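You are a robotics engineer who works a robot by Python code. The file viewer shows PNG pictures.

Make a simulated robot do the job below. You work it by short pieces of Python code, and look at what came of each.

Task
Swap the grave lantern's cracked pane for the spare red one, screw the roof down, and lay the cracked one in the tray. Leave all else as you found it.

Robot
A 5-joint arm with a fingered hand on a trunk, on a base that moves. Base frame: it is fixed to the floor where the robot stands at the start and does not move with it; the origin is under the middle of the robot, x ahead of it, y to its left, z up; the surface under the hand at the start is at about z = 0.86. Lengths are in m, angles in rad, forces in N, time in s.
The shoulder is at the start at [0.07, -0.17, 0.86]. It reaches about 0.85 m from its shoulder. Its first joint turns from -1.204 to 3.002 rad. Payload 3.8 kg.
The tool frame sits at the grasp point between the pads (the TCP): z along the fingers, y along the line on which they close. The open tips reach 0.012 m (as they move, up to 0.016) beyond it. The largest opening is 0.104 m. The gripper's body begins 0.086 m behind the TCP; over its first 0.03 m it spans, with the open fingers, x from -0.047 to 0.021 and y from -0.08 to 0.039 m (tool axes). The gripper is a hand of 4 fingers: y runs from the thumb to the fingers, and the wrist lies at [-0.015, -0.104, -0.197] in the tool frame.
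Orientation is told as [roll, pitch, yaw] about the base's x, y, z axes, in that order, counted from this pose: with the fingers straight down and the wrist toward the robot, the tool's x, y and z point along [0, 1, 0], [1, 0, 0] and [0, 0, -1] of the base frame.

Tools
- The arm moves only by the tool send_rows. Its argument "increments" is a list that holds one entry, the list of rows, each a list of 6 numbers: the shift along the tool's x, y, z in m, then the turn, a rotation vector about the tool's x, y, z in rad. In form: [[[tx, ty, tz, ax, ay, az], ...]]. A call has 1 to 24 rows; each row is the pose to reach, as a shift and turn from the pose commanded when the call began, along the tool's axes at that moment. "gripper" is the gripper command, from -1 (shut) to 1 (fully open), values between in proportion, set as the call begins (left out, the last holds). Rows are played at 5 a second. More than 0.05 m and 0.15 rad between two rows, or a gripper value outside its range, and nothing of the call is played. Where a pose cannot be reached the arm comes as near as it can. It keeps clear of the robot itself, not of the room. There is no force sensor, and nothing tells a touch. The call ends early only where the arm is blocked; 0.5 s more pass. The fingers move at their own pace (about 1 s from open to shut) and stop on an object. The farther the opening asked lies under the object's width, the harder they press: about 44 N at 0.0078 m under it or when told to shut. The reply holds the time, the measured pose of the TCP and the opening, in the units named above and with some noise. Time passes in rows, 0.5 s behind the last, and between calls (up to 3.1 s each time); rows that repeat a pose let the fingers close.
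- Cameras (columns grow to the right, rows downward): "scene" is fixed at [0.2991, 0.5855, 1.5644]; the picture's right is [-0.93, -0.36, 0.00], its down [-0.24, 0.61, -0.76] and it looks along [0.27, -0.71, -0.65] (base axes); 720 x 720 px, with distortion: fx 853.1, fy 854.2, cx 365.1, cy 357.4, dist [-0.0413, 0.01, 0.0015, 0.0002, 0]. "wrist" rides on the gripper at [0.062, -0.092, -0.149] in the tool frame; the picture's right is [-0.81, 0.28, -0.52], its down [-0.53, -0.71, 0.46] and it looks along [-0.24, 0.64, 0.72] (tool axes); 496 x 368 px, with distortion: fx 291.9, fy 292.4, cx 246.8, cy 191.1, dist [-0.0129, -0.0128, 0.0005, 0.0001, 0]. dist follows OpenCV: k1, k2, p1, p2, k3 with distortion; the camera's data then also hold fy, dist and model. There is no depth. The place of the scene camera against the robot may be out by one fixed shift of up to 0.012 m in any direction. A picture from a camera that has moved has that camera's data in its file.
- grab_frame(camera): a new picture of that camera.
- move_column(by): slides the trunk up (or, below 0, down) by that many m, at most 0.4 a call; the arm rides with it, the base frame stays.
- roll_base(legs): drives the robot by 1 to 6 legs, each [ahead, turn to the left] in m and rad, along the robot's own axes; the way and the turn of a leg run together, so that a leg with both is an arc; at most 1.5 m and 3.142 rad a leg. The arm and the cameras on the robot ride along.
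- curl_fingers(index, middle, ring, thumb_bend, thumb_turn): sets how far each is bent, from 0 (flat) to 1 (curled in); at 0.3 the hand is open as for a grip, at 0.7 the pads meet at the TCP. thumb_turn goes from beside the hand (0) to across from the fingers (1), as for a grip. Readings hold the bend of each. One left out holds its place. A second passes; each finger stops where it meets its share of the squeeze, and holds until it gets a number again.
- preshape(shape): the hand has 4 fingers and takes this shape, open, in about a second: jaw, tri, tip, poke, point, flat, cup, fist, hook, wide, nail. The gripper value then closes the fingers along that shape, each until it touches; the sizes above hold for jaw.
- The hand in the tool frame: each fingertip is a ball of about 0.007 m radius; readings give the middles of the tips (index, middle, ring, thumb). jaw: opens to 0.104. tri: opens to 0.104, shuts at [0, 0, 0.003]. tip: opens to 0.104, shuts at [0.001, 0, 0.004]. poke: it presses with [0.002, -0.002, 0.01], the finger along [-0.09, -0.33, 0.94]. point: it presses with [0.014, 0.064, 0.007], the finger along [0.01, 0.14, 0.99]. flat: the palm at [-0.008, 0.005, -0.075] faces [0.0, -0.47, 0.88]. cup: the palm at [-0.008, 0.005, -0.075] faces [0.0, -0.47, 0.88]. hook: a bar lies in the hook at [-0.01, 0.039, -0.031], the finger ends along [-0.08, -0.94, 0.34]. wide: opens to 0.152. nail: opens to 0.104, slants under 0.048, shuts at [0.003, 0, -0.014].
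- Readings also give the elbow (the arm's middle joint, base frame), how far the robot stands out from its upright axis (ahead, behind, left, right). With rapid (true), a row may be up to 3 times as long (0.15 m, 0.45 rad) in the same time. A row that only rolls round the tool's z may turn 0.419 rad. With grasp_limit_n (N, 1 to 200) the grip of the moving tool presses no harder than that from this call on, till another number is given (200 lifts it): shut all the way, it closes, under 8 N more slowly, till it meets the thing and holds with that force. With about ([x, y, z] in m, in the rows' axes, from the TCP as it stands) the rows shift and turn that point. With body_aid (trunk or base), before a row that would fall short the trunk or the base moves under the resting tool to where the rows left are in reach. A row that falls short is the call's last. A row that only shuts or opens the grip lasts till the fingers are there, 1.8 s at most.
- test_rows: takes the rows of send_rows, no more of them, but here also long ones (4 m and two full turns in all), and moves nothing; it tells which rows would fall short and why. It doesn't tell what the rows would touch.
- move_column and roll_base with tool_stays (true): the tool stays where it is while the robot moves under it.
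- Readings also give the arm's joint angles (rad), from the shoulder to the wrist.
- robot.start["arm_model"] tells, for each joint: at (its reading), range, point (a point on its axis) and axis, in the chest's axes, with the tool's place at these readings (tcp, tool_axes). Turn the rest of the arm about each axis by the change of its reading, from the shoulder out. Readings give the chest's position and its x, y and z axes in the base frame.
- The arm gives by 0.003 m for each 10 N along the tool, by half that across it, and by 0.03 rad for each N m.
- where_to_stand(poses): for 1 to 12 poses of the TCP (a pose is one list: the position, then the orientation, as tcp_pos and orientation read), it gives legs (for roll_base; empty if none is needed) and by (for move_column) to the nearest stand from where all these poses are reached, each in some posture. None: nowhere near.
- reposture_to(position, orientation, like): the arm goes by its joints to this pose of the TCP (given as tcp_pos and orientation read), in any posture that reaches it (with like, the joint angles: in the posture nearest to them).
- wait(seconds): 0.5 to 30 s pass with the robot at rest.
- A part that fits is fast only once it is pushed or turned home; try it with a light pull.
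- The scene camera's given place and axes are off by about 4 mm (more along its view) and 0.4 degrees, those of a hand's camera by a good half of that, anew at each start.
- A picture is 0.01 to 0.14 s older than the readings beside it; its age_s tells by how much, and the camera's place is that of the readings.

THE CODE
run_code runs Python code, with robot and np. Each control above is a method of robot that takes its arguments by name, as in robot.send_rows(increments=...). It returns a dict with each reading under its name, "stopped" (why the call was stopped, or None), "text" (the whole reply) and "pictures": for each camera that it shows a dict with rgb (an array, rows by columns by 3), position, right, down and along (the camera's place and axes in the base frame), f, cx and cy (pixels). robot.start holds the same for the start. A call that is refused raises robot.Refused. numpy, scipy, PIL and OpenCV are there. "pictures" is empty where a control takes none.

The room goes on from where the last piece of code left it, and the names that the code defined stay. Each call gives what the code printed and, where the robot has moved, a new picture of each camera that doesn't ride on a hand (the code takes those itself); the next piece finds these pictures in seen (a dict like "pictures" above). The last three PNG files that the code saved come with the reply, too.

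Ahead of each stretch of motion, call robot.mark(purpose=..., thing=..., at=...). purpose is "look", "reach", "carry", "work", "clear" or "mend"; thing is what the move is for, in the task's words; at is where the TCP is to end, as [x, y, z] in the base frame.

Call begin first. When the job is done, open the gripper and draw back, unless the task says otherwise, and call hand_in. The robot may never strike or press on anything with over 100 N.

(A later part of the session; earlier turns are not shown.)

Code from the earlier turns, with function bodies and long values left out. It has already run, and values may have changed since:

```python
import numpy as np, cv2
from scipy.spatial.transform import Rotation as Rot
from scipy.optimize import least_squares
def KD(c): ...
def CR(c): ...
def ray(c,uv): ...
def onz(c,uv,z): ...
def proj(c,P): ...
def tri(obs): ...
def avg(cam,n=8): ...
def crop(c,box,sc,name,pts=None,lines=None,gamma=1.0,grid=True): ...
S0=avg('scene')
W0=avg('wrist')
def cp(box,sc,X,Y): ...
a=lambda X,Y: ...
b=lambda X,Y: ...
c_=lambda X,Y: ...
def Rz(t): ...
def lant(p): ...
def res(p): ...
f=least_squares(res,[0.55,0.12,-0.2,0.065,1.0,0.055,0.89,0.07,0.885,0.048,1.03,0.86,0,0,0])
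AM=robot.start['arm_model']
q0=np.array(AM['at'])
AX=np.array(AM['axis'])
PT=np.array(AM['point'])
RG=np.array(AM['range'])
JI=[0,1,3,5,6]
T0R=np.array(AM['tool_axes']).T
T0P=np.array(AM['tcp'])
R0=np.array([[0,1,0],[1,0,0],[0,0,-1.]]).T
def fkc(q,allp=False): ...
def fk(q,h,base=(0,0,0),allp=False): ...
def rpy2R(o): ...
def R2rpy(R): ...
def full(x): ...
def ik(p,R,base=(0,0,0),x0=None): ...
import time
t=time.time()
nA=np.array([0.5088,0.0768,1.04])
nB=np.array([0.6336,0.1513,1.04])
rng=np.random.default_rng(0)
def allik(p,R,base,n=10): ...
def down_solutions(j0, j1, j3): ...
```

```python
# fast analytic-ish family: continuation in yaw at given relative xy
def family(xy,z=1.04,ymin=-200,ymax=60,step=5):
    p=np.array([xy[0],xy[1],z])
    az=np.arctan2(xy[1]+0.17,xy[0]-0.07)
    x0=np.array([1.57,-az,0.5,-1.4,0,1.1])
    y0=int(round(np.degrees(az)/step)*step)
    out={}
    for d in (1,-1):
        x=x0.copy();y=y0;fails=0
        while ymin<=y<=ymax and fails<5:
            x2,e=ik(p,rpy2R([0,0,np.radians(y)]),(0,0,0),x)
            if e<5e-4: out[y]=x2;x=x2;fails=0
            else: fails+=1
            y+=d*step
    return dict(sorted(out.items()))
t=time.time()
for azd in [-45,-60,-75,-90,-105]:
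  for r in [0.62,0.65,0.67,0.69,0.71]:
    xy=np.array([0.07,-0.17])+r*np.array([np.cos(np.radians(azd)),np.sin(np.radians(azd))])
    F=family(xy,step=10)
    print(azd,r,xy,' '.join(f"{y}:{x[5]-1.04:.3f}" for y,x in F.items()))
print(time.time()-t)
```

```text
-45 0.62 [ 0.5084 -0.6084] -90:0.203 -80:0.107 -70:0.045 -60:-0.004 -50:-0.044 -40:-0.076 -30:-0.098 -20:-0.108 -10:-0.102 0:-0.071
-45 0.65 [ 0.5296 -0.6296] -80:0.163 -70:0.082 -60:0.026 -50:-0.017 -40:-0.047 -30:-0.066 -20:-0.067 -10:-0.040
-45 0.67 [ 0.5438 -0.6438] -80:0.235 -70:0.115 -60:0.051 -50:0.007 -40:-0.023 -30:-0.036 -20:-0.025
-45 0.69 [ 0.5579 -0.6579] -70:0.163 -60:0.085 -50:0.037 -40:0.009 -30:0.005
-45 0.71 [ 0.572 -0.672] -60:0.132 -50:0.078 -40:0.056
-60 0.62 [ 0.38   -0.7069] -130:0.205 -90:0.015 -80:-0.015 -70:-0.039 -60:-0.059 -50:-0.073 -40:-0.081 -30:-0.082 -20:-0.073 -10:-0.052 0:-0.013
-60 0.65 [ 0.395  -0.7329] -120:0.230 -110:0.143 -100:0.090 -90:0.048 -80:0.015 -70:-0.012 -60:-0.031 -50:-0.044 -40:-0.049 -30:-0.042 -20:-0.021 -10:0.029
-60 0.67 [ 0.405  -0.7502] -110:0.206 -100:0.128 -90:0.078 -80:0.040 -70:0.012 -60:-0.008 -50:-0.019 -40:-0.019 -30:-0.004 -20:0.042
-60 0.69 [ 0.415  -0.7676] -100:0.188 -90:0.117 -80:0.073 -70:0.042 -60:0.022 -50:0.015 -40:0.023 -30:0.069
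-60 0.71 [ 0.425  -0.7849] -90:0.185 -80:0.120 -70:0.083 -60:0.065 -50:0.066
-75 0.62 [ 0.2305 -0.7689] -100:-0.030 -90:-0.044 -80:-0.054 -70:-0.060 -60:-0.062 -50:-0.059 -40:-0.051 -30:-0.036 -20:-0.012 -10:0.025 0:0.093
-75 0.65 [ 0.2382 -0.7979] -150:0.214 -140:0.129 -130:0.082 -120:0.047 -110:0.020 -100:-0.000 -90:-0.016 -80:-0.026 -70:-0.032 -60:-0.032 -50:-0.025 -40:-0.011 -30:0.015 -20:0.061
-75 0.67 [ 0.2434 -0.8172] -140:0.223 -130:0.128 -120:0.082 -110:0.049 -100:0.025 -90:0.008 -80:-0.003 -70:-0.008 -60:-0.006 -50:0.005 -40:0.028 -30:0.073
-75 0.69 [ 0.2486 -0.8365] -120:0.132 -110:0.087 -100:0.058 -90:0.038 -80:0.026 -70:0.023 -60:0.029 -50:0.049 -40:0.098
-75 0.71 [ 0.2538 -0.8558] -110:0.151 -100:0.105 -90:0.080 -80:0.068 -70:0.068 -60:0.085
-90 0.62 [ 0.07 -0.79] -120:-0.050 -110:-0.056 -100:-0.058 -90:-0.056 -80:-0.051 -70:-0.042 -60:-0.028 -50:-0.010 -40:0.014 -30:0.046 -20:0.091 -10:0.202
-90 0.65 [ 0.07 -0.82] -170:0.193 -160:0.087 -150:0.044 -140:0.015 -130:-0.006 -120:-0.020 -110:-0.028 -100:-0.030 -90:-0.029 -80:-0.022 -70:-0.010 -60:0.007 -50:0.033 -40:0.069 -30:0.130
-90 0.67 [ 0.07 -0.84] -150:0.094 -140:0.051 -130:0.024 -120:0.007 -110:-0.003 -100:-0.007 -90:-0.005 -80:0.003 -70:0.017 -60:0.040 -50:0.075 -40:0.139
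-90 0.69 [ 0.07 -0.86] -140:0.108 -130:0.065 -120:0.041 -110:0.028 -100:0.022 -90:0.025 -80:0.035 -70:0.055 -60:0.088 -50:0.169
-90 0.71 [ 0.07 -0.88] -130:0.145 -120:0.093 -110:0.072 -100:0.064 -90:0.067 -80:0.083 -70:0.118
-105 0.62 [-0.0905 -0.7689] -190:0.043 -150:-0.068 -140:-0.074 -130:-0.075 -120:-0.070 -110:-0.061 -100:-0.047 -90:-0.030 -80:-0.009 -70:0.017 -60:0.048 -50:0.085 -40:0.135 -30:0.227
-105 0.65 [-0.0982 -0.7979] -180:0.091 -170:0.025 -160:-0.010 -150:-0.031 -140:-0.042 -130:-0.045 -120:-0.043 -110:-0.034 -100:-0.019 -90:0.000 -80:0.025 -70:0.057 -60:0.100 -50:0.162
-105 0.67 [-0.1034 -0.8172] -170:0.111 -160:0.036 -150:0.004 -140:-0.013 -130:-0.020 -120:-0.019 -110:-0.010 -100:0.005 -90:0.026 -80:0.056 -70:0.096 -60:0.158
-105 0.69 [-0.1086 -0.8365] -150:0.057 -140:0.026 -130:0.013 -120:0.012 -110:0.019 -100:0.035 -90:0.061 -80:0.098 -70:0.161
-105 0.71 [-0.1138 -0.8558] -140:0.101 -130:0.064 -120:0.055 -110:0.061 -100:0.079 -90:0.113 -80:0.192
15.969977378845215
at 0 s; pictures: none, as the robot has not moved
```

```python
def tr(rows):
    try:
        r=robot.test_rows(increments=[rows]); return r['text']
    except Exception as e: return 'ERR '+str(e)
for row in [[0,0,0.02,0,0,0],[0,0,-0.05,0,0,0],[0,0,-0.1,0,0,0],[0.05,0,0,0,0,0],[-0.1,0,0,0,0,0],[0,0,0,0,0,0.05],[0,0,0,0,0,0.15],[0,0,0,0,0,-0.15],[0,-0.05,0,0,0,0],[0,0.05,0,0,0,0],[0,0,0,0,0.1,0],[0,0,0.1,0,0,0]]:
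    P=np.array([0.5945,-0.0665,1.1148])+R0@row[:3];R=R0@Rot.from_rotvec(row[3:]).as_matrix()
    x,e=ik(P,R)
    print(row,'|',tr([row]).replace('\n',' ; '),'| mine',x,round(e,4))
print(robot.test_rows(increments=[[[0,0,0,0,0,0.15]]]))
```

```text
[0, 0, 0.02, 0, 0, 0] | would fall short: row 1 (row 1: joint 4 at its end (1 is at the shoulder); short by 0.011 m and 0.017 rad; no clear posture reaches the last pose from here; with body_aid the robot looks for a place from which the rows are in reach) ; fingertips at the last pose, as now bent (base frame): [[0.653, -0.061, 1.091], [0.654, -0.078, 1.09], [0.654, -0.095, 1.094], [0.536, -0.067, 1.092]] | mine [ 2.216  -0.1438  0.3827 -1.9531  0.1439  0.8405] 0.0
[0, 0, -0.05, 0, 0, 0] | would fall short: row 1 (row 1: the arm is stretched; short by 0.047 m and 0.0 rad; the last pose is in reach with the trunk moved by 0.05 m; with body_aid the robot looks for a place from which the rows are in reach) ; fingertips at the last pose, as now bent (base frame): [[0.653, -0.061, 1.161], [0.654, -0.078, 1.16], [0.654, -0.095, 1.164], [0.536, -0.067, 1.162]] | mine [ 2.216  -0.1438  0.3827 -1.9531  0.1439  0.9105] 0.0
[0, 0, -0.1, 0, 0, 0] | would fall short: row 1 (row 1: the arm is stretched; short by 0.097 m and 0.0 rad; the last pose is in reach with the trunk moved by 0.1 m; with body_aid the robot looks for a place from which the rows are in reach) ; fingertips at the last pose, as now bent (base frame): [[0.653, -0.061, 1.211], [0.654, -0.078, 1.21], [0.654, -0.095, 1.214], [0.536, -0.067, 1.212]] | mine [ 2.216  -0.1438  0.3827 -1.9531  0.1439  0.9605] 0.0
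[0.05, 0, 0, 0, 0, 0] | would fall short: row 1 (row 1: the arm is stretched; short by 0.026 m and 0.0 rad; no clear posture reaches the last pose from here; with body_aid the robot looks for a place from which the rows are in reach) ; fingertips at the last pose, as now bent (base frame): [[0.653, -0.011, 1.111], [0.654, -0.028, 1.11], [0.654, -0.045, 1.114], [0.536, -0.017, 1.112]] | mine [ 2.2162 -0.2258  0.3493 -1.9197  0.226   0.8719] 0.0
[-0.1, 0, 0, 0, 0, 0] | every row is in reach ; fingertips at the last pose, as now bent (base frame): [[0.653, -0.161, 1.111], [0.654, -0.178, 1.11], [0.654, -0.195, 1.114], [0.536, -0.167, 1.112]] | mine [ 2.2202  0.0197  0.3961 -1.9706 -0.0196  0.8527] 0.0
[0, 0, 0, 0, 0, 0.05] | every row is in reach ; fingertips at the last pose, as now bent (base frame): [[0.653, -0.064, 1.111], [0.653, -0.081, 1.11], [0.652, -0.098, 1.114], [0.536, -0.064, 1.112]] | mine [ 2.3778 -0.1479  0.0349 -1.7699  0.186   0.8594] 0.0012
[0, 0, 0, 0, 0, 0.15] | would fall short: row 1 (row 1: joint 3 at its end (1 is at the shoulder); short by 0.002 m and 0.07 rad; no clear posture reaches the last pose from here; with body_aid the robot looks for a place from which the rows are in reach) ; fingertips at the last pose, as now bent (base frame): [[0.653, -0.069, 1.111], [0.651, -0.086, 1.11], [0.649, -0.103, 1.114], [0.536, -0.058, 1.112]] | mine [ 2.3783 -0.1448  0.0349 -1.7803  0.263   0.8593] 0.0131
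[0, 0, 0, 0, 0, -0.15] | would fall short: row 1 (row 1: joint 4 at its end (1 is at the shoulder); short by 0.001 m and 0.14 rad; no clear posture reaches the last pose from here; with body_aid the robot looks for a place from which the rows are in reach) ; fingertips at the last pose, as now bent (base frame): [[0.651, -0.052, 1.111], [0.655, -0.069, 1.11], [0.657, -0.085, 1.114], [0.536, -0.075, 1.112]] | mine [ 2.1361 -0.1508  0.5261 -2.0071  0.0298  0.8708] 0.0158
[0, -0.05, 0, 0, 0, 0] | would fall short: row 1 (row 1: joint 4 at its end (1 is at the shoulder); short by 0.044 m and 0.0 rad; no clear posture reaches the last pose from here; with body_aid the robot looks for a place from which the rows are in reach) ; fingertips at the last pose, as now bent (base frame): [[0.603, -0.061, 1.111], [0.604, -0.078, 1.11], [0.604, -0.095, 1.114], [0.486, -0.067, 1.112]] | mine [ 2.3683 -0.1501  0.2869 -2.0071  0.1485  0.8163] 0.0046
[0, 0.05, 0, 0, 0, 0] | would fall short: row 1 (row 1: the arm is stretched; short by 0.046 m and 0.0 rad; the last pose is in reach with the trunk moved by 0.05 m; with body_aid the robot looks for a place from which the rows are in reach) ; fingertips at the last pose, as now bent (base frame): [[0.703, -0.061, 1.111], [0.704, -0.078, 1.11], [0.704, -0.095, 1.114], [0.586, -0.067, 1.112]] | mine [ 2.216  -0.1413  0.1385 -1.7088  0.1414  0.9087] 0.0
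[0, 0, 0, 0, 0.1, 0] | would fall short: row 1 (row 1: joint 4 at its end (1 is at the shoulder); short by 0.002 m and 0.07 rad; no clear posture reaches the last pose from here; with body_aid the robot looks for a place from which the rows are in reach) ; fingertips at the last pose, as now bent (base frame): [[0.653, -0.06, 1.112], [0.654, -0.077, 1.109], [0.654, -0.094, 1.111], [0.536, -0.066, 1.112]] | mine [ 2.1504 -0.1403  0.5172 -2.0071  0.1997  0.8635] 0.014
[0, 0, 0.1, 0, 0, 0] | would fall short: row 1 (row 1: joint 4 at its end (1 is at the shoulder); short by 0.092 m and 0.0 rad; the last pose is in reach with the trunk moved by -0.1 m; with body_aid the robot looks for a place from which the rows are in reach) ; fingertips at the last pose, as now bent (base frame): [[0.653, -0.061, 1.011], [0.654, -0.078, 1.01], [0.654, -0.095, 1.014], [0.536, -0.067, 1.012]] | mine [ 2.216  -0.1438  0.3828 -1.9531  0.1439  0.7605] 0.0
{'stopped': None, 'text': 'would fall short: row 1 (row 1: joint 3 at its end (1 is at the shoulder); short by 0.002 m and 0.07 rad; no clear posture reaches the last pose from here; with body_aid the robot looks for a place from which the rows are in reach)\nfingertips at the last pose, as now bent (base frame): [[0.653, -0.069, 1.111], [0.651, -0.086, 1.11], [0.649, -0.103, 1.114], [0.536, -0.058, 1.112]]', 'would fall short': 'row 1 (row 1: joint 3 at its end (1 is at the shoulder); short by 0.002 m and 0.07 rad; no clear posture reaches the last pose from here; with body_aid the robot looks for a place from which the rows are in reach)', 'fingertips at the last pose, as now bent (base frame)': [[0.653, -0.069, 1.111], [0.651, -0.086, 1.11], [0.649, -0.103, 1.114], [0.536, -0.058, 1.112]], 'pictures': {}}
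at 0 s; pictures: scene
```

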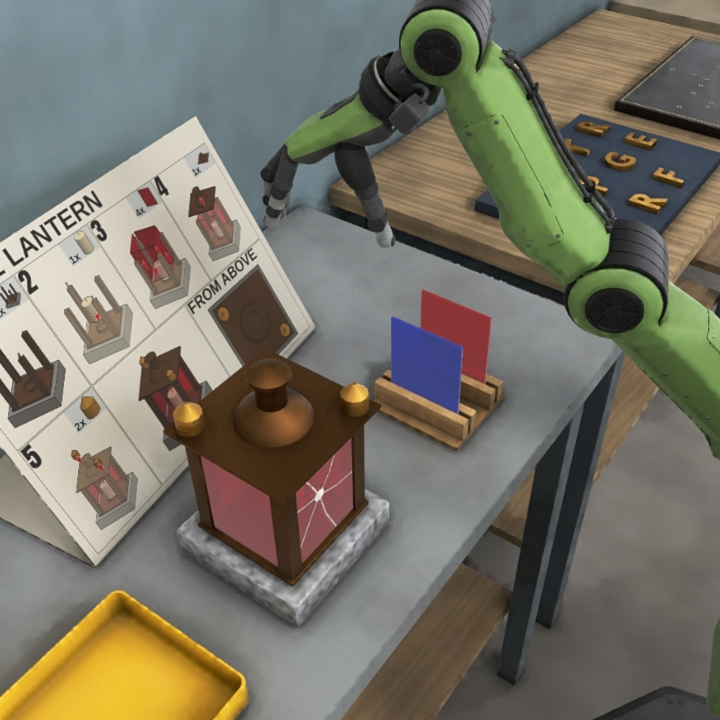

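```python
# fast FK
def _rod(a,t):
    c,s=np.cos(t),np.sin(t);x,y,z=a;C=1-c
    return np.array([[c+x*x*C,x*y*C-z*s,x*z*C+y*s],[y*x*C+z*s,c+y*y*C,y*z*C-x*s],[z*x*C-y*s,z*y*C+x*s,c+z*z*C]])
AXn=np.array([AX[i]/np.linalg.norm(AX[i]) for i in JI]);PTn=PT[JI].copy();q0n=q0[JI].copy()
LO=RG[JI,0];HI=RG[JI,1]
def FK(x,C=None,jac=False):
    R=np.eye(3) if C is None else C[1];t=np.zeros(3) if C is None else C[0];pts=[];axs=[]
    for i in range(5):
        pts.append(R@PTn[i]+t);axs.append(R@AXn[i])
        Ri=_rod(AXn[i],x[i]-q0n[i]); t=R@(PTn[i]-Ri@PTn[i])+t; R=R@Ri
    P=R@T0P+t;Q=R@T0R
    if jac:
        axs=np.array(axs);pts=np.array(pts)
        return P,Q,np.vstack([np.cross(axs,P-pts).T,axs.T]),pts
    return P,Q
def IK(p,R,C,x0,w=(0.1,0.1,0.1),wp=10.,it=60,mg=0.02,off=np.zeros(3)):
    # position (of tool point off) hard, orientation weights about the target's tool axes
    x=np.array(x0[:5],float);w=np.array(w)
    lo=LO+mg;hi=HI-mg;x=np.clip(x,lo,hi)
    for k in range(it):
        P,Q,J,_=FK(x,C,True)
        d=Q@off;Jp=J[:3]+np.cross(J[3:].T,d).T
        e=np.r_[wp*(p-P-d),w*(R.T@cv2.Rodrigues(R@Q.T)[0][:,0])]
        A=np.vstack([wp*Jp,w[:,None]*(R.T@J[3:])])
        free=np.ones(5,bool)
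        for _ in range(3):
            dx=np.zeros(5);Af=A[:,free]
            dx[free]=np.linalg.solve(Af.T@Af+1e-6*np.eye(free.sum()),Af.T@e)
            bad=free&(((x<=lo+1e-9)&(dx<0))|((x>=hi-1e-9)&(dx>0)))
            if not bad.any(): break
            free&=~bad
        m=np.abs(dx).max()
        if m>0.2: dx*=0.2/m
        x=np.clip(x+dx,lo,hi)
        if m<1e-6: break
    P,Q=FK(x,C)
    return x,np.linalg.norm(P+Q@off-p),R.T@cv2.Rodrigues(Q@R.T)[0][:,0]
def CH(bx,by,th,h): return (np.array([bx,by,h]),Rz(th))
def Ryaw(d): return Rz(np.radians(d))@R0
def stroke(p,C,yc,w=(0.3,0.1,1.),step=5,span=90):
    rel=C[1].T@(p-C[0])-[0.07,-0.17,0];az=np.arctan2(rel[1],rel[0])
    out={}
    for d in (1,-1):
        x=np.array([1.57,-az,0.7,-1.6,0])
        for k in range(0,span+1,step):
            y=yc+d*k
            x,e,o=IK(p,Ryaw(y),C,x,w=w,it=25)
            out[y]=(x,e,np.degrees(o))
    return dict(sorted(out.items()))
def best(F,tx=3,ty=10):
    b=(0,0,0);s=None
    for y,(x,e,o) in F.items():
        ok=e<3e-4 and abs(o[0])<tx and abs(o[1])<ty and abs(o[2])<2
        if ok:
            if s is None:s=y
            if y-s>b[0]: b=(y-s,s,y)
        else:s=None
    return b
t=time.time()
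for azd in [-45,-60,-75,-90,-105]:
  for r in [0.56,0.59,0.62,0.65,0.68]:
    p=np.r_[np.array([0.07,-0.17])+r*np.array([np.cos(np.radians(azd)),np.sin(np.radians(azd))]),0]
    o=[]
    for h in np.arange(-0.08,0.121,0.02):
        F=stroke(p,CH(0,0,0,h),azd)
        o.append((best(F,3,10),best(F,4,16),round(h,2)))
    print(azd,r,max(o)[0],max(o)[2],'|',max(o,key=lambda v:v[1])[1:])
print(time.time()-t)
```

```text
-45 0.56 (0, 0, 0) 0.12 | ((0, 0, 0), np.float64(-0.08))
-45 0.59 (0, 0, 0) 0.12 | ((0, 0, 0), np.float64(-0.08))
-45 0.62 (30, -55, -25) -0.08 | ((85, -65, 20), np.float64(-0.08))
-45 0.65 (55, -55, 0) -0.06 | ((80, -70, 10), np.float64(-0.04))
-45 0.68 (55, -60, -5) 0.0 | ((80, -75, 5), np.float64(0.0))
-60 0.56 (0, 0, 0) 0.12 | ((0, 0, 0), np.float64(-0.08))
-60 0.59 (0, 0, 0) 0.12 | ((0, 0, 0), np.float64(-0.08))
-60 0.62 (70, -70, 0) -0.08 | ((110, -90, 20), np.float64(-0.06))
-60 0.65 (70, -75, -5) -0.04 | ((105, -95, 10), np.float64(-0.02))
-60 0.68 (70, -85, -15) 0.02 | ((100, -100, 0), np.float64(0.02))
-75 0.56 (0, 0, 0) 0.12 | ((5, 10, 15), np.float64(0.12))
-75 0.59 (5, -10, -5) 0.02 | ((15, -20, -5), np.float64(0.02))
-75 0.62 (80, -100, -20) -0.06 | ((100, -105, -5), np.float64(-0.06))
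-75 0.65 (85, -110, -25) -0.02 | ((115, -125, -10), np.float64(-0.02))
-75 0.68 (85, -115, -30) 0.02 | ((115, -130, -15), np.float64(0.02))
-90 0.56 (0, 0, 0) 0.12 | ((0, 0, 0), np.float64(-0.08))
-90 0.59 (0, 0, 0) 0.12 | ((10, -25, -15), np.float64(0.12))
-90 0.62 (50, -115, -65) -0.06 | ((80, -115, -35), np.float64(-0.04))
-90 0.65 (90, -145, -55) -0.02 | ((120, -160, -40), np.float64(-0.02))
-90 0.68 (90, -145, -55) 0.02 | ((120, -160, -40), np.float64(0.02))
-105 0.56 (0, 0, 0) 0.12 | ((0, 0, 0), np.float64(-0.08))
-105 0.59 (0, 0, 0) 0.12 | ((0, 0, 0), np.float64(-0.08))
-105 0.62 (55, -145, -90) -0.06 | ((65, -145, -80), np.float64(-0.06))
-105 0.65 (75, -170, -95) -0.04 | ((120, -190, -70), np.float64(-0.02))
-105 0.68 (90, -170, -80) 0.02 | ((115, -185, -70), np.float64(0.02))
78.92035794258118
at 0 s; pictures: none, as the robot has not moved
```

```python
LOG=[]
def rec(r):
    global last
    last=r;LOG.append({k:v for k,v in r.items() if k!='pictures'});return r
def show(r):
    print('t',r['time_s'],'stop',r['stopped'],'tcp',r['tcp_pos'],'rpy',np.degrees(r['orientation']).round(1),'w',r['gripper_width'],'q',r['joint angles'],'base',r['robot x, y, heading'],'chest',r['chest position'])
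rec(robot.start)
robot.mark(purpose='reach',thing='roof nut',at=[0.509,0.077,1.05])
r=rec(robot.move_column(by=0.19));show(r)
W1=avg('wrist',4);S1=avg('scene',4)
r=rec(robot.roll_base(legs=[[0,0.85]]));print(r['text'])
W2=avg('wrist',4);S2=avg('scene',4)
crop(W1,(0,0,496,368),2,'a.png');crop(W2,(0,0,496,368),2,'b.png')
```

```text
t 2.6 stop None tcp [0.5949, -0.0649, 1.3035] rpy [ 0.1  0.  -0.1] w 0.1036 q [2.215, -0.145, 0.0, 0.382, 0.0, -1.951, 0.145] base [0.001, 0.0013, -0.003] chest [0.0002, 0.0003, 1.051]
time_s: 5.5
tcp_pos: [0.4461, 0.3985, 1.3049]
orientation: [0.0, 0.001, 0.842]
gripper_width: 0.1036
shape: jaw
bend: [0.3, 0.3, 0.3, 0.3, 0.97]
fingertips: [[0.006, 0.0573, 0.0023], [-0.0104, 0.0589, 0.0041], [-0.0286, 0.0596, 0.0003], [-0.0004, -0.0594, 0.0019]]
joint angles: [2.217, -0.143, 0.0, 0.382, 0.0, -1.953, 0.143]
elbow: [0.3055, 0.1583, 1.2758]
trunk travel left (down, up): [-0.503, 0.437]
robot x, y, heading: [0.0005, 0.0001, 0.843]
stands out: [0.671, 0.272, 0.309, 0.309]
chest position: [0.0005, 0.0005, 1.0509]
chest axes: [[0.6669, 0.7451, -0.0001], [-0.7451, 0.6669, -0.0001], [0.0001, 0.0001, 1.0]]
at 6 s; pictures: scene, a.png, b.png
```

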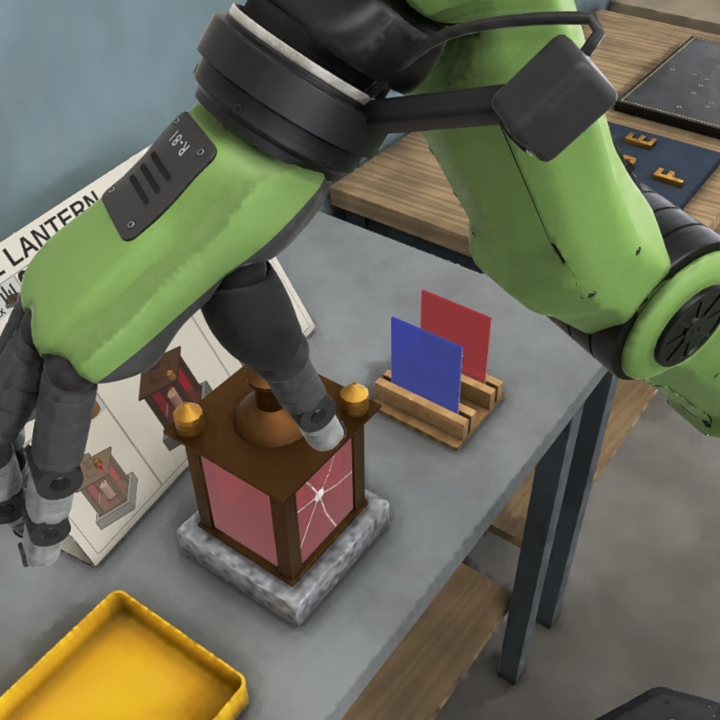

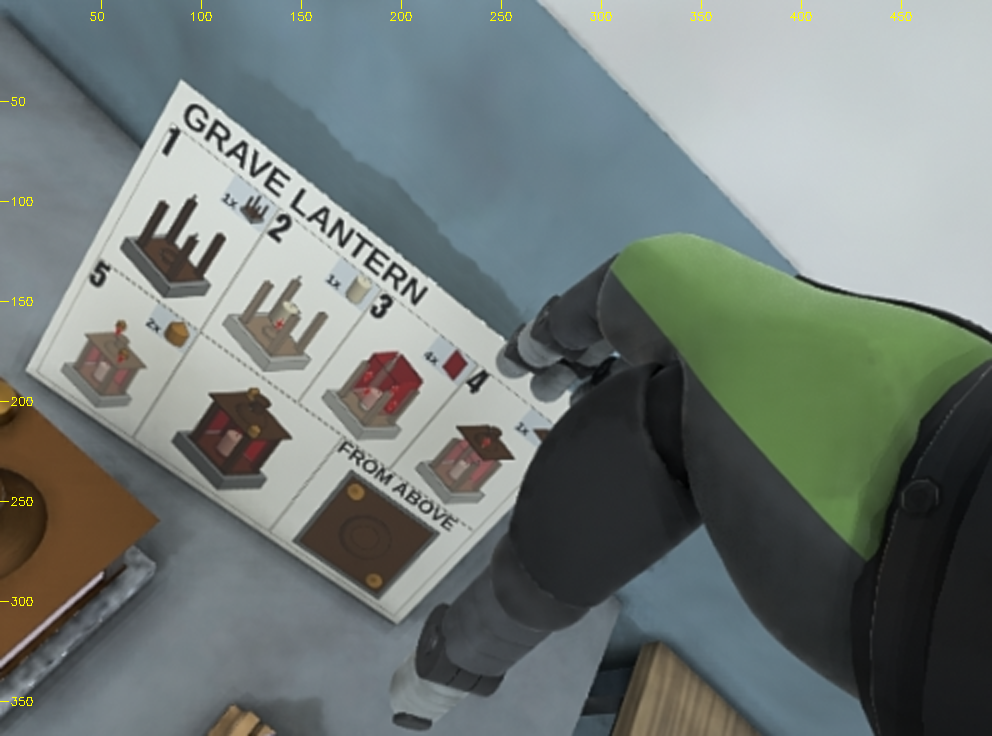

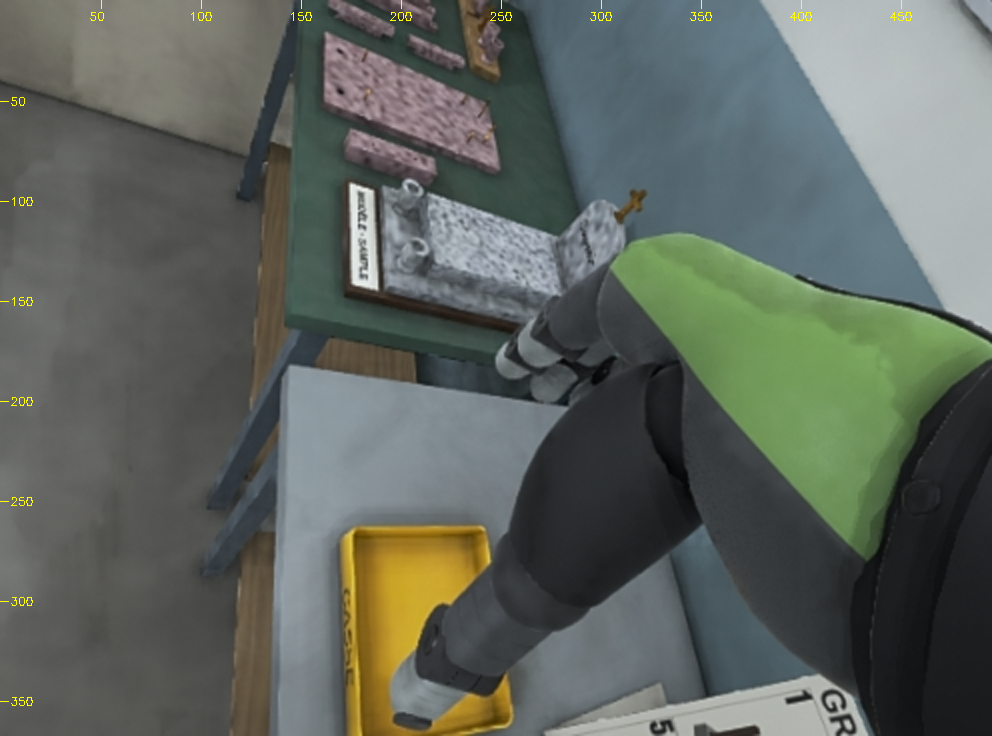

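```python
h=lambda X,Y:cp((0,0),2,X,Y)
TU=np.array([np.cos(-0.247),np.sin(-0.247),0]);TV=np.array([-np.sin(-0.247),np.cos(-0.247),0])
def uv(p): return np.array([p@TU,p@TV,p[2]])
def UV(u,v,z=0): return u*TU+v*TV+[0,0,z]
for n,X,Y,z in [('tab',288,366,.86),('tab',560,405,.86),('tab',275,730,.86),('tabback',665,550,.86),('tabback',705,695,.86),('tray',342,530,.885),('tray',486,526,.885),('tray',513,722,.885),('cardrear',662,684,.86),('wall',0,80,0),('wall',245,155,0),('leg',205,570,0),('leg',210,508,0),('floor',0,736,0),('floor',0,400,0)]:
    p=onz(W2,h(X,Y),z);print(n,p,uv(p))
print('tray corner',tri([(W2,h(511,724)),(S0,(120,591))]))
print('card',tri([(W1,h(26,370)),(S0,(95,565))]),tri([(W1,h(395,625)),(S0,(315,328))]))
print('card top',tri([(W1,h(181,80)),(W2,h(850,674))]))
print('roofc',tri([(W1,h(160,519)),(W0,c_(461,516))]))
# knob
for z in [1.07,1.08,1.09]: print(z,onz(S0,a(537,172),z))
def TPc(r): return np.array(r['tcp_pos']),rpy2R(r['orientation'])
P,R=TPc(last)
tips=P+np.array(last['fingertips'])@R.T
crop(S2,(0,180,400,600),3,'a.png',pts=tips,gamma=0.7)
crop(W2,(170,130,370,368),5,'b.png',pts=tips,gamma=0.7)
for r_,c in [(LOG[0],W0),(LOG[1],W1),(LOG[2],W2)]:
    P,R=TPc(r_);print(R.T@(c['position']-P),CR(c)@R)
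```

```text
tab [0.5625 0.6773 0.86  ] [0.3798 0.7942 0.86  ]
tab [0.9455 0.5846 0.86  ] [0.7739 0.798  0.86  ]
tab [0.4725 0.3277 0.86  ] [0.3781 0.4333 0.86  ]
tabback [1.0321 0.3415 0.86  ] [0.9173 0.5835 0.86  ]
tabback [0.9905 0.1573 0.86  ] [0.9219 0.3947 0.86  ]
tray [0.5654 0.4768 0.885 ] [0.4317 0.6006 0.885 ]
tray [0.732  0.4417 0.885 ] [0.6018 0.6072 0.885 ]
tray [0.6857 0.248  0.885 ] [0.6042 0.4081 0.885 ]
cardrear [0.9248 0.1962 0.86  ] [0.8487 0.4164 0.86  ]
wall [0.2892 2.0571 0.    ] [-0.2226  2.0654  0.    ]
wall [0.9147 1.9009 0.    ] [0.4222 2.0669 0.    ]
leg [0.5895 0.6269 0.    ] [0.4183 0.752  0.    ]
leg [0.6231 0.7636 0.    ] [0.4175 0.8927 0.    ]
floor [0.2148 0.4282 0.    ] [0.1036 0.4678 0.    ]
floor [0.2554 1.0827 0.    ] [-0.0171  1.1123  0.    ]
tray corner (array([0.6674, 0.2525, 0.9068]), [array([-0.9568,  0.2333]), array([-1.5432, -1.415 ])])
card (array([0.7274, 0.2165, 0.8663]), [array([ 0.038, -0.082]), array([0.1529, 0.0563])]) (array([ 0.674 , -0.1939,  0.8733]), [array([-0.1997,  1.0807]), array([-1.5189, -0.3117])])
card top (array([0.8744, 0.1994, 1.1288]), [array([ 0.5829, -2.7428]), array([-1.8947,  1.259 ])])
roofc (array([0.6227, 0.0323, 1.0238]), [array([0.4627, 0.0887]), array([-0.7092, -0.199 ])])
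1.07 [0.578  0.0994 1.07  ]
1.08 [0.5724 0.1093 1.08  ]
1.09 [0.5667 0.1191 1.09  ]
[ 0.061  -0.0943 -0.149 ] [[-0.8097  0.2757 -0.5181]
 [-0.5338 -0.7128  0.4549]
 [-0.2439  0.6449  0.7243]]
[ 0.0604 -0.0938 -0.1488] [[-0.8097  0.2756 -0.518 ]
 [-0.5339 -0.7124  0.4555]
 [-0.2435  0.6454  0.724 ]]
[ 0.0607 -0.091  -0.1488] [[-0.8105  0.2741 -0.5175]
 [-0.5322 -0.7137  0.4555]
 [-0.2445  0.6446  0.7244]]
at 6 s; pictures: a.png, b.png
```

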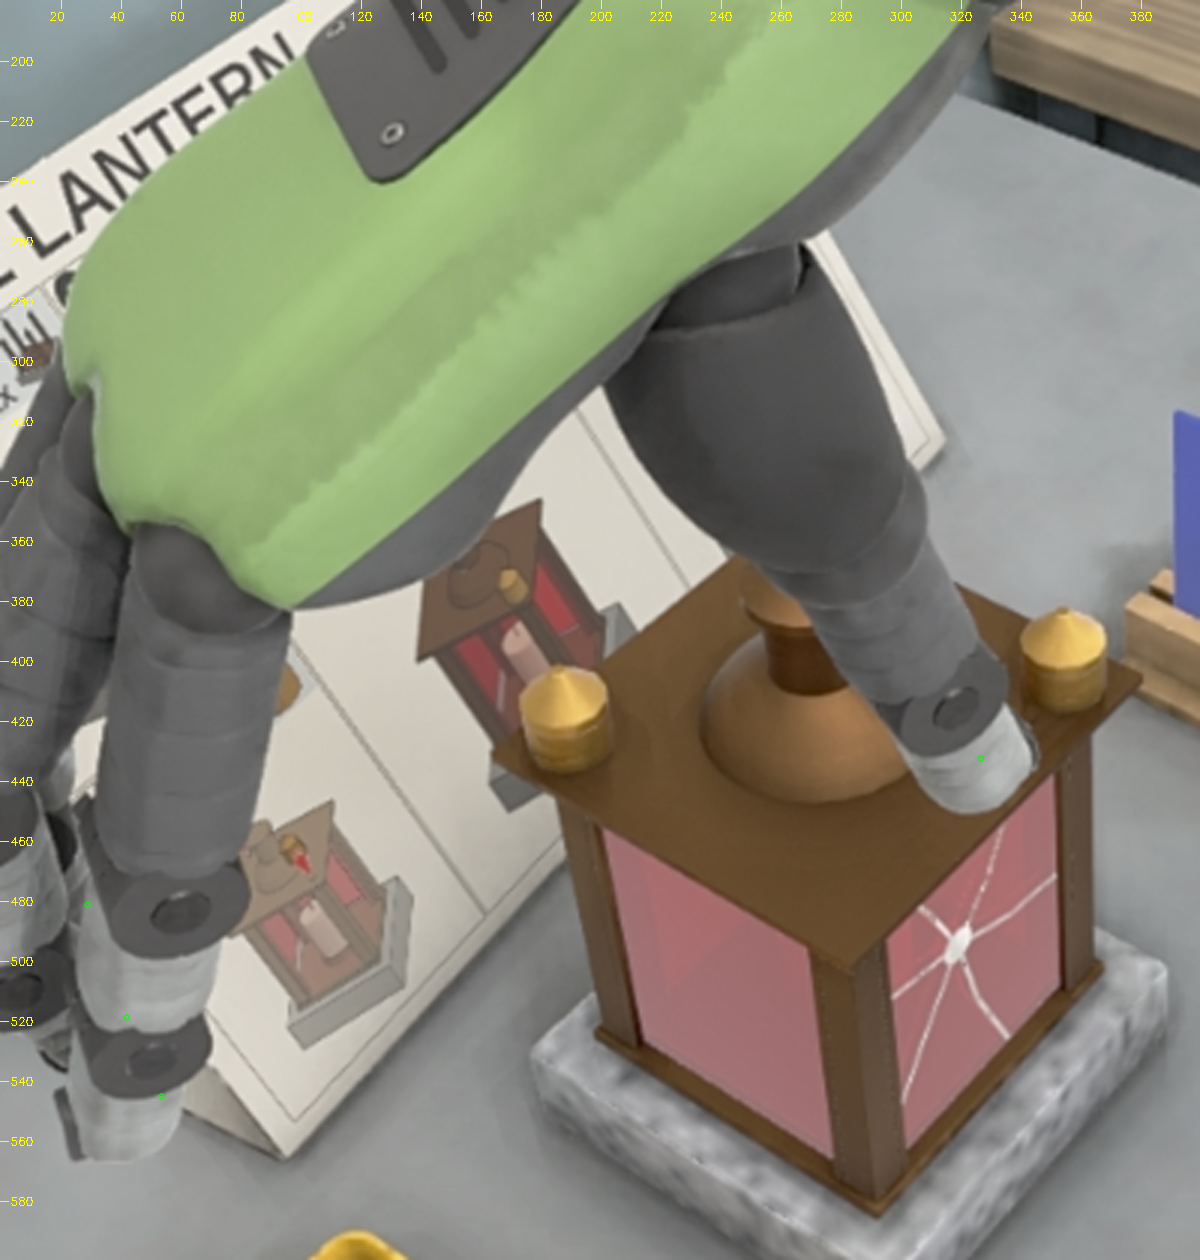

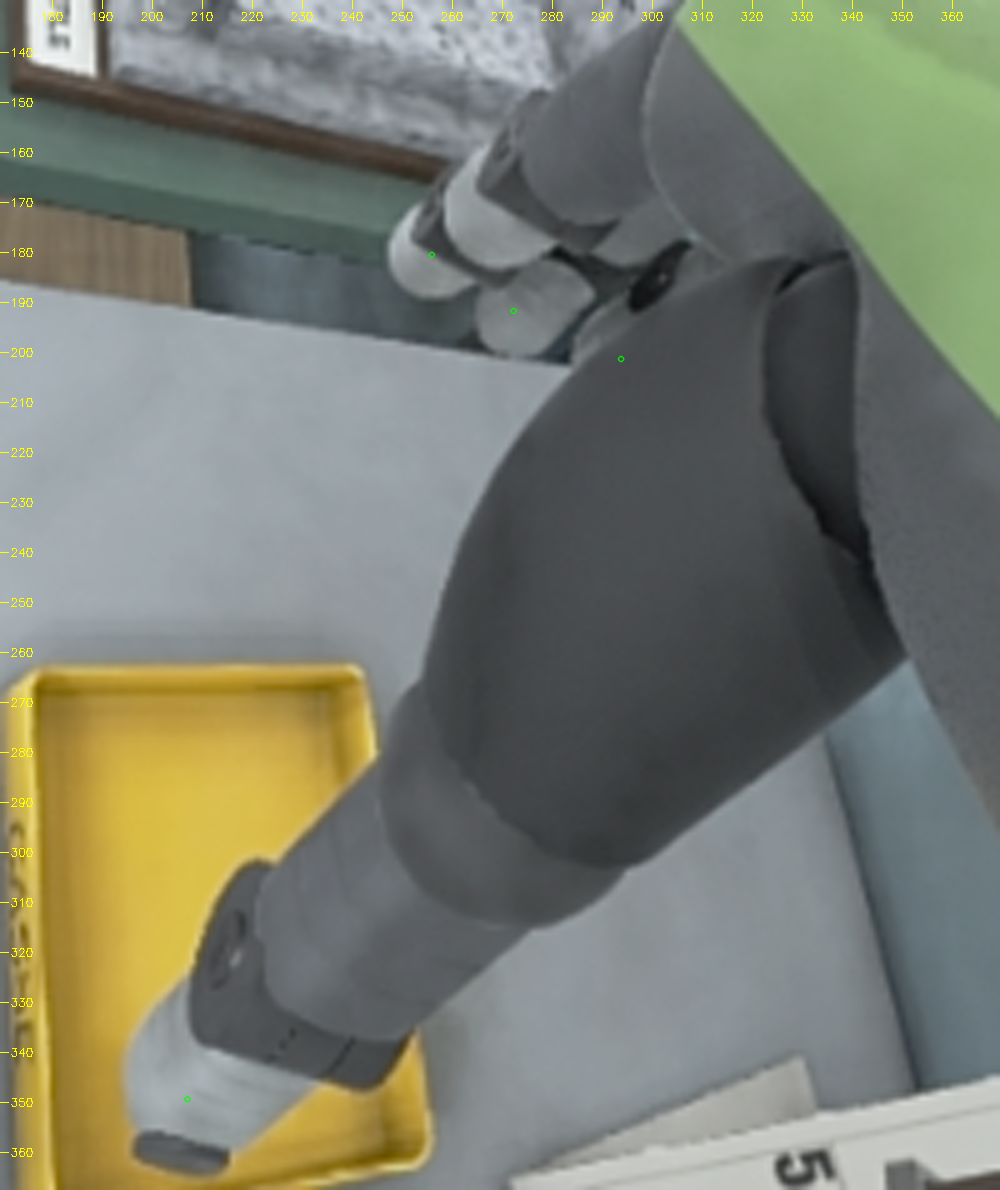

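```python
for c in (W0,W1,W2): print(c['position'],c['along'])
def IK6(p,R,B,x0,w=(0.2,0.2,0.2),wp=10.,it=60,mg=0.03,off=np.zeros(3)):
    # B=(bx,by,th); x=[5 joints,h]
    x=np.array(x0,float);w=np.array(w)
    lo=np.r_[LO+mg,0.56];hi=np.r_[HI-mg,1.48];x=np.clip(x,lo,hi)
    for k in range(it):
        P,Q,J,_=FK(x,CH(*B,x[5]),True);J=np.c_[J,[0,0,1,0,0,0]]
        d=Q@off;Jp=J[:3]+np.cross(J[3:].T,d).T
        e=np.r_[wp*(p-P-d),w*(R.T@cv2.Rodrigues(R@Q.T)[0][:,0])]
        A=np.vstack([wp*Jp,w[:,None]*(R.T@J[3:])])
        free=np.ones(6,bool)
        for _ in range(3):
            dx=np.zeros(6);Af=A[:,free]
            dx[free]=np.linalg.solve(Af.T@Af+1e-6*np.eye(free.sum()),Af.T@e)
            bad=free&(((x<=lo+1e-9)&(dx<0))|((x>=hi-1e-9)&(dx>0)))
            if not bad.any(): break
            free&=~bad
        m=np.abs(dx).max()
        if m>0.2: dx*=0.2/m
        x=np.clip(x+dx,lo,hi)
        if m<1e-6: break
    P,Q=FK(x,CH(*B,x[5]))
    return x,np.linalg.norm(P+Q@off-p),np.degrees(R.T@cv2.Rodrigues(Q@R.T)[0][:,0])
def guess(p,B):
    rel=Rz(B[2]).T@(p-[B[0],B[1],0])-[0.07,-0.17,0];return np.array([1.57,-np.arctan2(rel[1],rel[0]),0.7,-1.6,0,p[2]])
def shoulder(B): return np.array([B[0],B[1],0])+Rz(B[2])@[0.07,-0.17,0]
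def azr(p,B):
    d=(p-shoulder(B))[:2];return np.degrees(np.arctan2(d[1],d[0])),np.linalg.norm(d)
def standfor(sh,thd):
    b=np.r_[sh[:2],0]-Rz(np.radians(thd))@[0.07,-0.17,0];return (b[0],b[1],np.radians(thd))
YL=np.degrees(-0.247)
def Rlay(beta,azd):
    # tool z points toward azimuth azd, beta below horizontal; fingers underneath
    a=np.radians(azd);b=np.radians(beta);e=np.array([np.cos(a),np.sin(a),0])
    z=e*np.cos(b)+[0,0,-np.sin(b)];y=-e*np.sin(b)+[0,0,-np.cos(b)];return np.array([np.cross(y,z),y,z]).T
def evalstand(B):
    print('base',np.round(B,3),'uv',uv(np.r_[B[:2],0]))
    for n,p in [('A',nA),('B',nB)]:
        az,r=azr(p,B);o=[]
        for hh in np.arange(-0.05,0.05,0.01):
            F=stroke(p,CH(*B,p[2]+hh),int(round(az/5)*5),span=70);o.append((best(F,3,10),best(F,4,15),round(hh,2)))
        print(' ',n,round(az),round(r,3),max(o)[0],max(o)[2],max(o,key=lambda v:v[1])[1:])
    for n,p,y in [('pane',UV(0.476,0.249,1.01),YL),('knob',UV(0.526,0.249,1.065),None),('roofspot',UV(0.66,0.70,0.90),None),('nut1',UV(0.665,0.47,0.872),None),('nut2',UV(0.665,0.53,0.872),None)]:
        az,r=azr(p,B)
        print(' ',n,round(az),round(r,3),*IK6(p,Ryaw(az if y is None else y),B,guess(p,B)))
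    for sg,v in [(1,0.465),(-1,0.54)]:
      for beta in (45,25):
        p=UV(0.52,v,0.865+0.11*np.sin(np.radians(beta)));g=guess(p,B);g[4]=-sg*1.3;g[2]=0.4;g[3]=-1.9;g[5]+=0.2
        o=[IK6(p,Rlay(beta,YL+sg*90),B,np.r_[g[:4],s,g[5]]) for s in (-1.4,1.4)]
        print('  lay',sg,beta,*min(o,key=lambda v:np.abs(v[2]).max()+1000*v[1]))
for psi,thd in [(-34,30),(-34,45),(-28,40),(-40,30)]:
    sh=UV(0.526,0.249)-0.662*(TU*np.cos(np.radians(psi))+TV*np.sin(np.radians(psi)))
    print(psi,thd,uv(sh));evalstand(standfor(sh,thd))
```

```text
[ 0.5017 -0.0055  1.263 ] [ 0.6447 -0.2438 -0.7246]
[ 0.5012 -0.0046  1.4524] [ 0.6452 -0.2434 -0.7242]
[0.3403 0.3711 1.4538] [ 0.6112  0.3175 -0.725 ]
-34 30 [-0.0228  0.6192  0.    ]
base [-0.016  0.718  0.524] uv [-0.1915  0.6924  0.    ]
  A -54 0.651 (95, -105, -10) -0.01 ((125, -120, 5), np.float64(-0.01))
  B -42 0.679 (85, -80, 5) 0.02 ((115, -95, 20), np.float64(0.03))
  pane -51 0.621 [ 1.9778  1.3815  0.7809 -1.9108 -0.7024  0.9741] 2.498001805406602e-16 [0. 0. 0.]
  knob -48 0.662 [ 1.5868  1.3851  0.7962 -1.7245 -0.0263  1.0489] 6.591583993652515e-16 [0. 0. 0.]
  roofspot -7 0.688 [ 1.5966  0.6744  0.6211 -1.5666 -0.0267  0.9148] 4.1540741810552243e-16 [0. 0. 0.]
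  nut1 -26 0.704 [ 1.5899  1.0058  0.5085 -1.4441 -0.0269  0.9211] 1.5472479499891495e-13 [0. 0. 0.]
  nut2 -22 0.694 [ 1.591   0.921   0.5878 -1.5254 -0.0267  0.8997] 7.631521572941402e-16 [0. 0. 0.]
  lay 1 45 [ 1.7302  1.1591  0.0701 -1.9771  1.1529  1.0875] 0.0004334597182426435 [  5.7566 -10.3537   4.9282]
  lay 1 25 [ 1.8362  1.1823  0.0649 -1.9771  1.0357  1.0287] 0.0014602421756086349 [ -9.2739 -10.9545  -1.3594]
  lay -1 45 [ 0.9878  0.6428  0.0649 -1.2618 -1.3654  1.3963] 0.00015999310520463495 [12.1448  2.1221 -0.9101]
  lay -1 25 [ 0.714   0.6392  0.6329 -1.6039 -1.2883  1.3309] 1.2412670766236366e-16 [0. 0. 0.]
-34 45 [-0.0228  0.6192  0.    ]
base [-0.04   0.677  0.785] uv [-0.2047  0.6463  0.    ]
  A -54 0.651 (90, -120, -30) -0.02 ((105, -125, -20), np.float64(-0.02))
  B -42 0.679 (100, -100, 0) 0.03 ((120, -110, 10), np.float64(0.03))
  pane -51 0.621 [ 1.9822  1.6415  0.9044 -1.9308 -0.7247  1.0077] 1.2412670766236366e-16 [0. 0. 0.]
  knob -48 0.662 [ 1.5864  1.6467  0.801  -1.7251 -0.0261  1.0502] 2.2887833992611187e-16 [0. 0. 0.]
  roofspot -7 0.688 [ 1.5907  0.936   0.6308 -1.568  -0.0266  0.9173] 2.7194799110210365e-16 [0. 0. 0.]
  nut1 -26 0.704 [ 1.5876  1.2674  0.5148 -1.4451 -0.0267  0.9227] 1.4416395599725745e-13 [0. 0. 0.]
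  nut2 -22 0.694 [ 1.588   1.1827  0.5945 -1.5263 -0.0266  0.9014] 7.550332863779066e-16 [0. 0. 0.]
  lay 1 45 [ 1.6996  1.4189  0.0649 -1.9364  1.1487  1.117 ] 0.0004322162732886324 [  5.0201 -11.0388   5.4619]
  lay 1 25 [ 2.0106  1.5084  0.0649 -1.9766  1.1318  1.0512] 0.00018613782264060856 [ 2.1433 -4.7076  2.3292]
  lay -1 45 [ 1.4254  1.0725  0.1791 -1.9771 -1.5546  1.1353] 0.0005891376938509176 [-0.8454 15.5089 -8.1478]
  lay -1 25 [ 0.8542  0.8024  0.0649 -1.2775 -1.2449  1.3556] 3.0875244977830744e-05 [ 1.9716  0.2663 -0.0815]
-28 40 [-0.0585  0.5598  0.    ]
base [-0.083  0.642  0.698] uv [-0.2373  0.6026  0.    ]
  A -48 0.644 (100, -105, -5) -0.02 ((115, -110, 5), np.float64(-0.02))
  B -36 0.686 (90, -80, 10) 0.04 ((110, -90, 20), np.float64(0.03))
  pane -44 0.618 [ 1.9151  1.4442  0.873  -1.9298 -0.5901  0.9694] 4.47545209131181e-16 [0. 0. 0.]
  knob -42 0.662 [ 1.5866  1.4549  0.7975 -1.7246 -0.0262  1.0493] 2.482534153247273e-16 [0. 0. 0.]
  roofspot -3 0.732 [ 1.5965  0.7764  0.0649 -0.9863 -0.0298  1.0743] 0.009551323109871475 [-1.2778 -0.0264  0.0174]
  nut1 -21 0.729 [ 1.5902  1.0916  0.1677 -1.102  -0.0286  1.0155] 0.001811069326349353 [-0.0011 -0.0002  0.0002]
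  nut2 -17 0.724 [ 1.5908  1.0089  0.258  -1.194  -0.0281  0.9891] 1.6141489754225212e-13 [0. 0. 0.]
  lay 1 45 [ 1.7266  1.21    0.1662 -1.9771  1.2833  1.0712] 0.0003240556208408748 [ 2.8967 -7.463   3.4483]
  lay 1 25 [ 2.0666  1.2799  0.0842 -1.9771  1.3006  0.9818] 6.745819559390048e-05 [ 0.6243 -1.5069  0.6824]
  lay -1 45 [ 1.3406  0.8493  0.0649 -1.606  -1.4485  1.2261] 0.00020115390581201234 [ 2.6108  5.3292 -2.8296]
  lay -1 25 [ 0.8641  0.7648  0.6118 -1.7771 -1.2904  1.2358] 0.011196869482500243 [-0.0864  0.0619 -0.0254]
-40 30 [0.0189 0.6745 0.    ]
base [0.038 0.762 0.524] uv [-0.1498  0.7477  0.    ]
  A -60 0.659 (90, -115, -25) -0.01 ((120, -130, -10), np.float64(0.0))
  B -48 0.672 (90, -90, 0) 0.01 ((120, -105, 15), np.float64(0.02))
  pane -57 0.625 [ 2.0319  1.4963  0.7686 -1.9056 -0.8291  1.0045] 2.9016194348817077e-15 [0. 0. 0.]
  knob -54 0.662 [ 1.5865  1.4897  0.7982 -1.7247 -0.0262  1.0495] 3.3306690738754696e-16 [0. 0. 0.]
  roofspot -12 0.642 [ 1.5944  0.7525  0.8854 -1.828  -0.0268  0.8574] 4.80740671595891e-15 [0. 0. 0.]
  nut1 -32 0.678 [ 1.5887  1.0984  0.6991 -1.6325 -0.0265  0.875 ] 1.2412670766236366e-16 [0. 0. 0.]
  nut2 -27 0.662 [ 1.5896  1.012   0.7878 -1.7231 -0.0265  0.8538] 3.3306690738754696e-16 [0. 0. 0.]
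  lay 1 45 [ 1.572   1.2368  0.0649 -1.9771  0.9734  1.129 ] 0.0012387114223844278 [  2.0462 -17.5591   5.3879]
  lay 1 25 [ 1.6597  1.2615  0.0649 -1.9771  0.838   1.0779] 0.002301403855345086 [-13.4349 -18.8695   0.1523]
  lay -1 45 [ 0.7628  0.6213  0.0649 -1.054  -1.2824  1.48  ] 0.00017070910660125745 [17.7969 -0.3758  0.6472]
  lay -1 25 [ 0.6869  0.6164  0.219  -1.1681 -1.2605  1.4426] 4.869185556885733e-14 [0. 0. 0.]
at 6 s; pictures: none, as the robot has not moved
```

```python
def drive(B,legs):
    x,y,t=B
    for L,a in legs:
        c=L*np.sinc(a/2/np.pi);x+=c*np.cos(t+a/2);y+=c*np.sin(t+a/2);t+=a
    return np.array([x,y,t])
def base(r=None):
    r=r or last;ax=np.array(r['chest axes']);cp_=r['chest position'];b=r['robot x, y, heading']
    return np.array([(cp_[0]+b[0])/2,(cp_[1]+b[1])/2,np.arctan2(ax[0][1],ax[0][0])])
sh=UV(0.526,0.249)-0.660*(TU*np.cos(np.radians(-35))+TV*np.sin(np.radians(-35)))
BS1=np.array(standfor(sh,35));print(BS1,base())
mk=lambda v:[[0,v[0]],[v[1],0],[0.3,v[2]]]
f=least_squares(lambda v:drive(base(),mk(v))-BS1,[0.9,0.4,-1.1]);legs=[[float(a),float(b)] for a,b in mk(f.x)];print(legs)
robot.mark(purpose='reach',thing='roof nut',at=[0.509,0.077,1.05])
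r=rec(robot.roll_base(legs=legs));print(r['text'])
W3=avg('wrist',4);crop(W3,(0,0,496,368),2,'a.png')
```

```text
[-0.0156  0.7112  0.6109] [0.0005 0.0003 0.8407]
[[0.0, 0.9802914778137867], [0.46079395324954725, 0.0], [0.3, -1.21015031998567]]
time_s: 13.8
tcp_pos: [0.4876, 1.0116, 1.3032]
orientation: [0.001, 0.0, 0.642]
gripper_width: 0.1036
shape: jaw
bend: [0.3, 0.3, 0.3, 0.3, 0.97]
fingertips: [[0.006, 0.0573, 0.0023], [-0.0104, 0.0589, 0.0041], [-0.0286, 0.0596, 0.0003], [-0.0004, -0.0594, 0.0019]]
joint angles: [2.21, -0.143, 0.0, 0.394, 0.0, -1.96, 0.143]
elbow: [0.3019, 0.8045, 1.2761]
trunk travel left (down, up): [-0.503, 0.437]
robot x, y, heading: [-0.0311, 0.7082, 0.639]
stands out: [0.67, 0.272, 0.309, 0.309]
chest position: [-0.0295, 0.7102, 1.0507]
chest axes: [[0.8022, 0.597, 0.0002], [-0.597, 0.8022, -0.0003], [-0.0003, 0.0002, 1.0]]
at 14 s; pictures: scene, a.png
```

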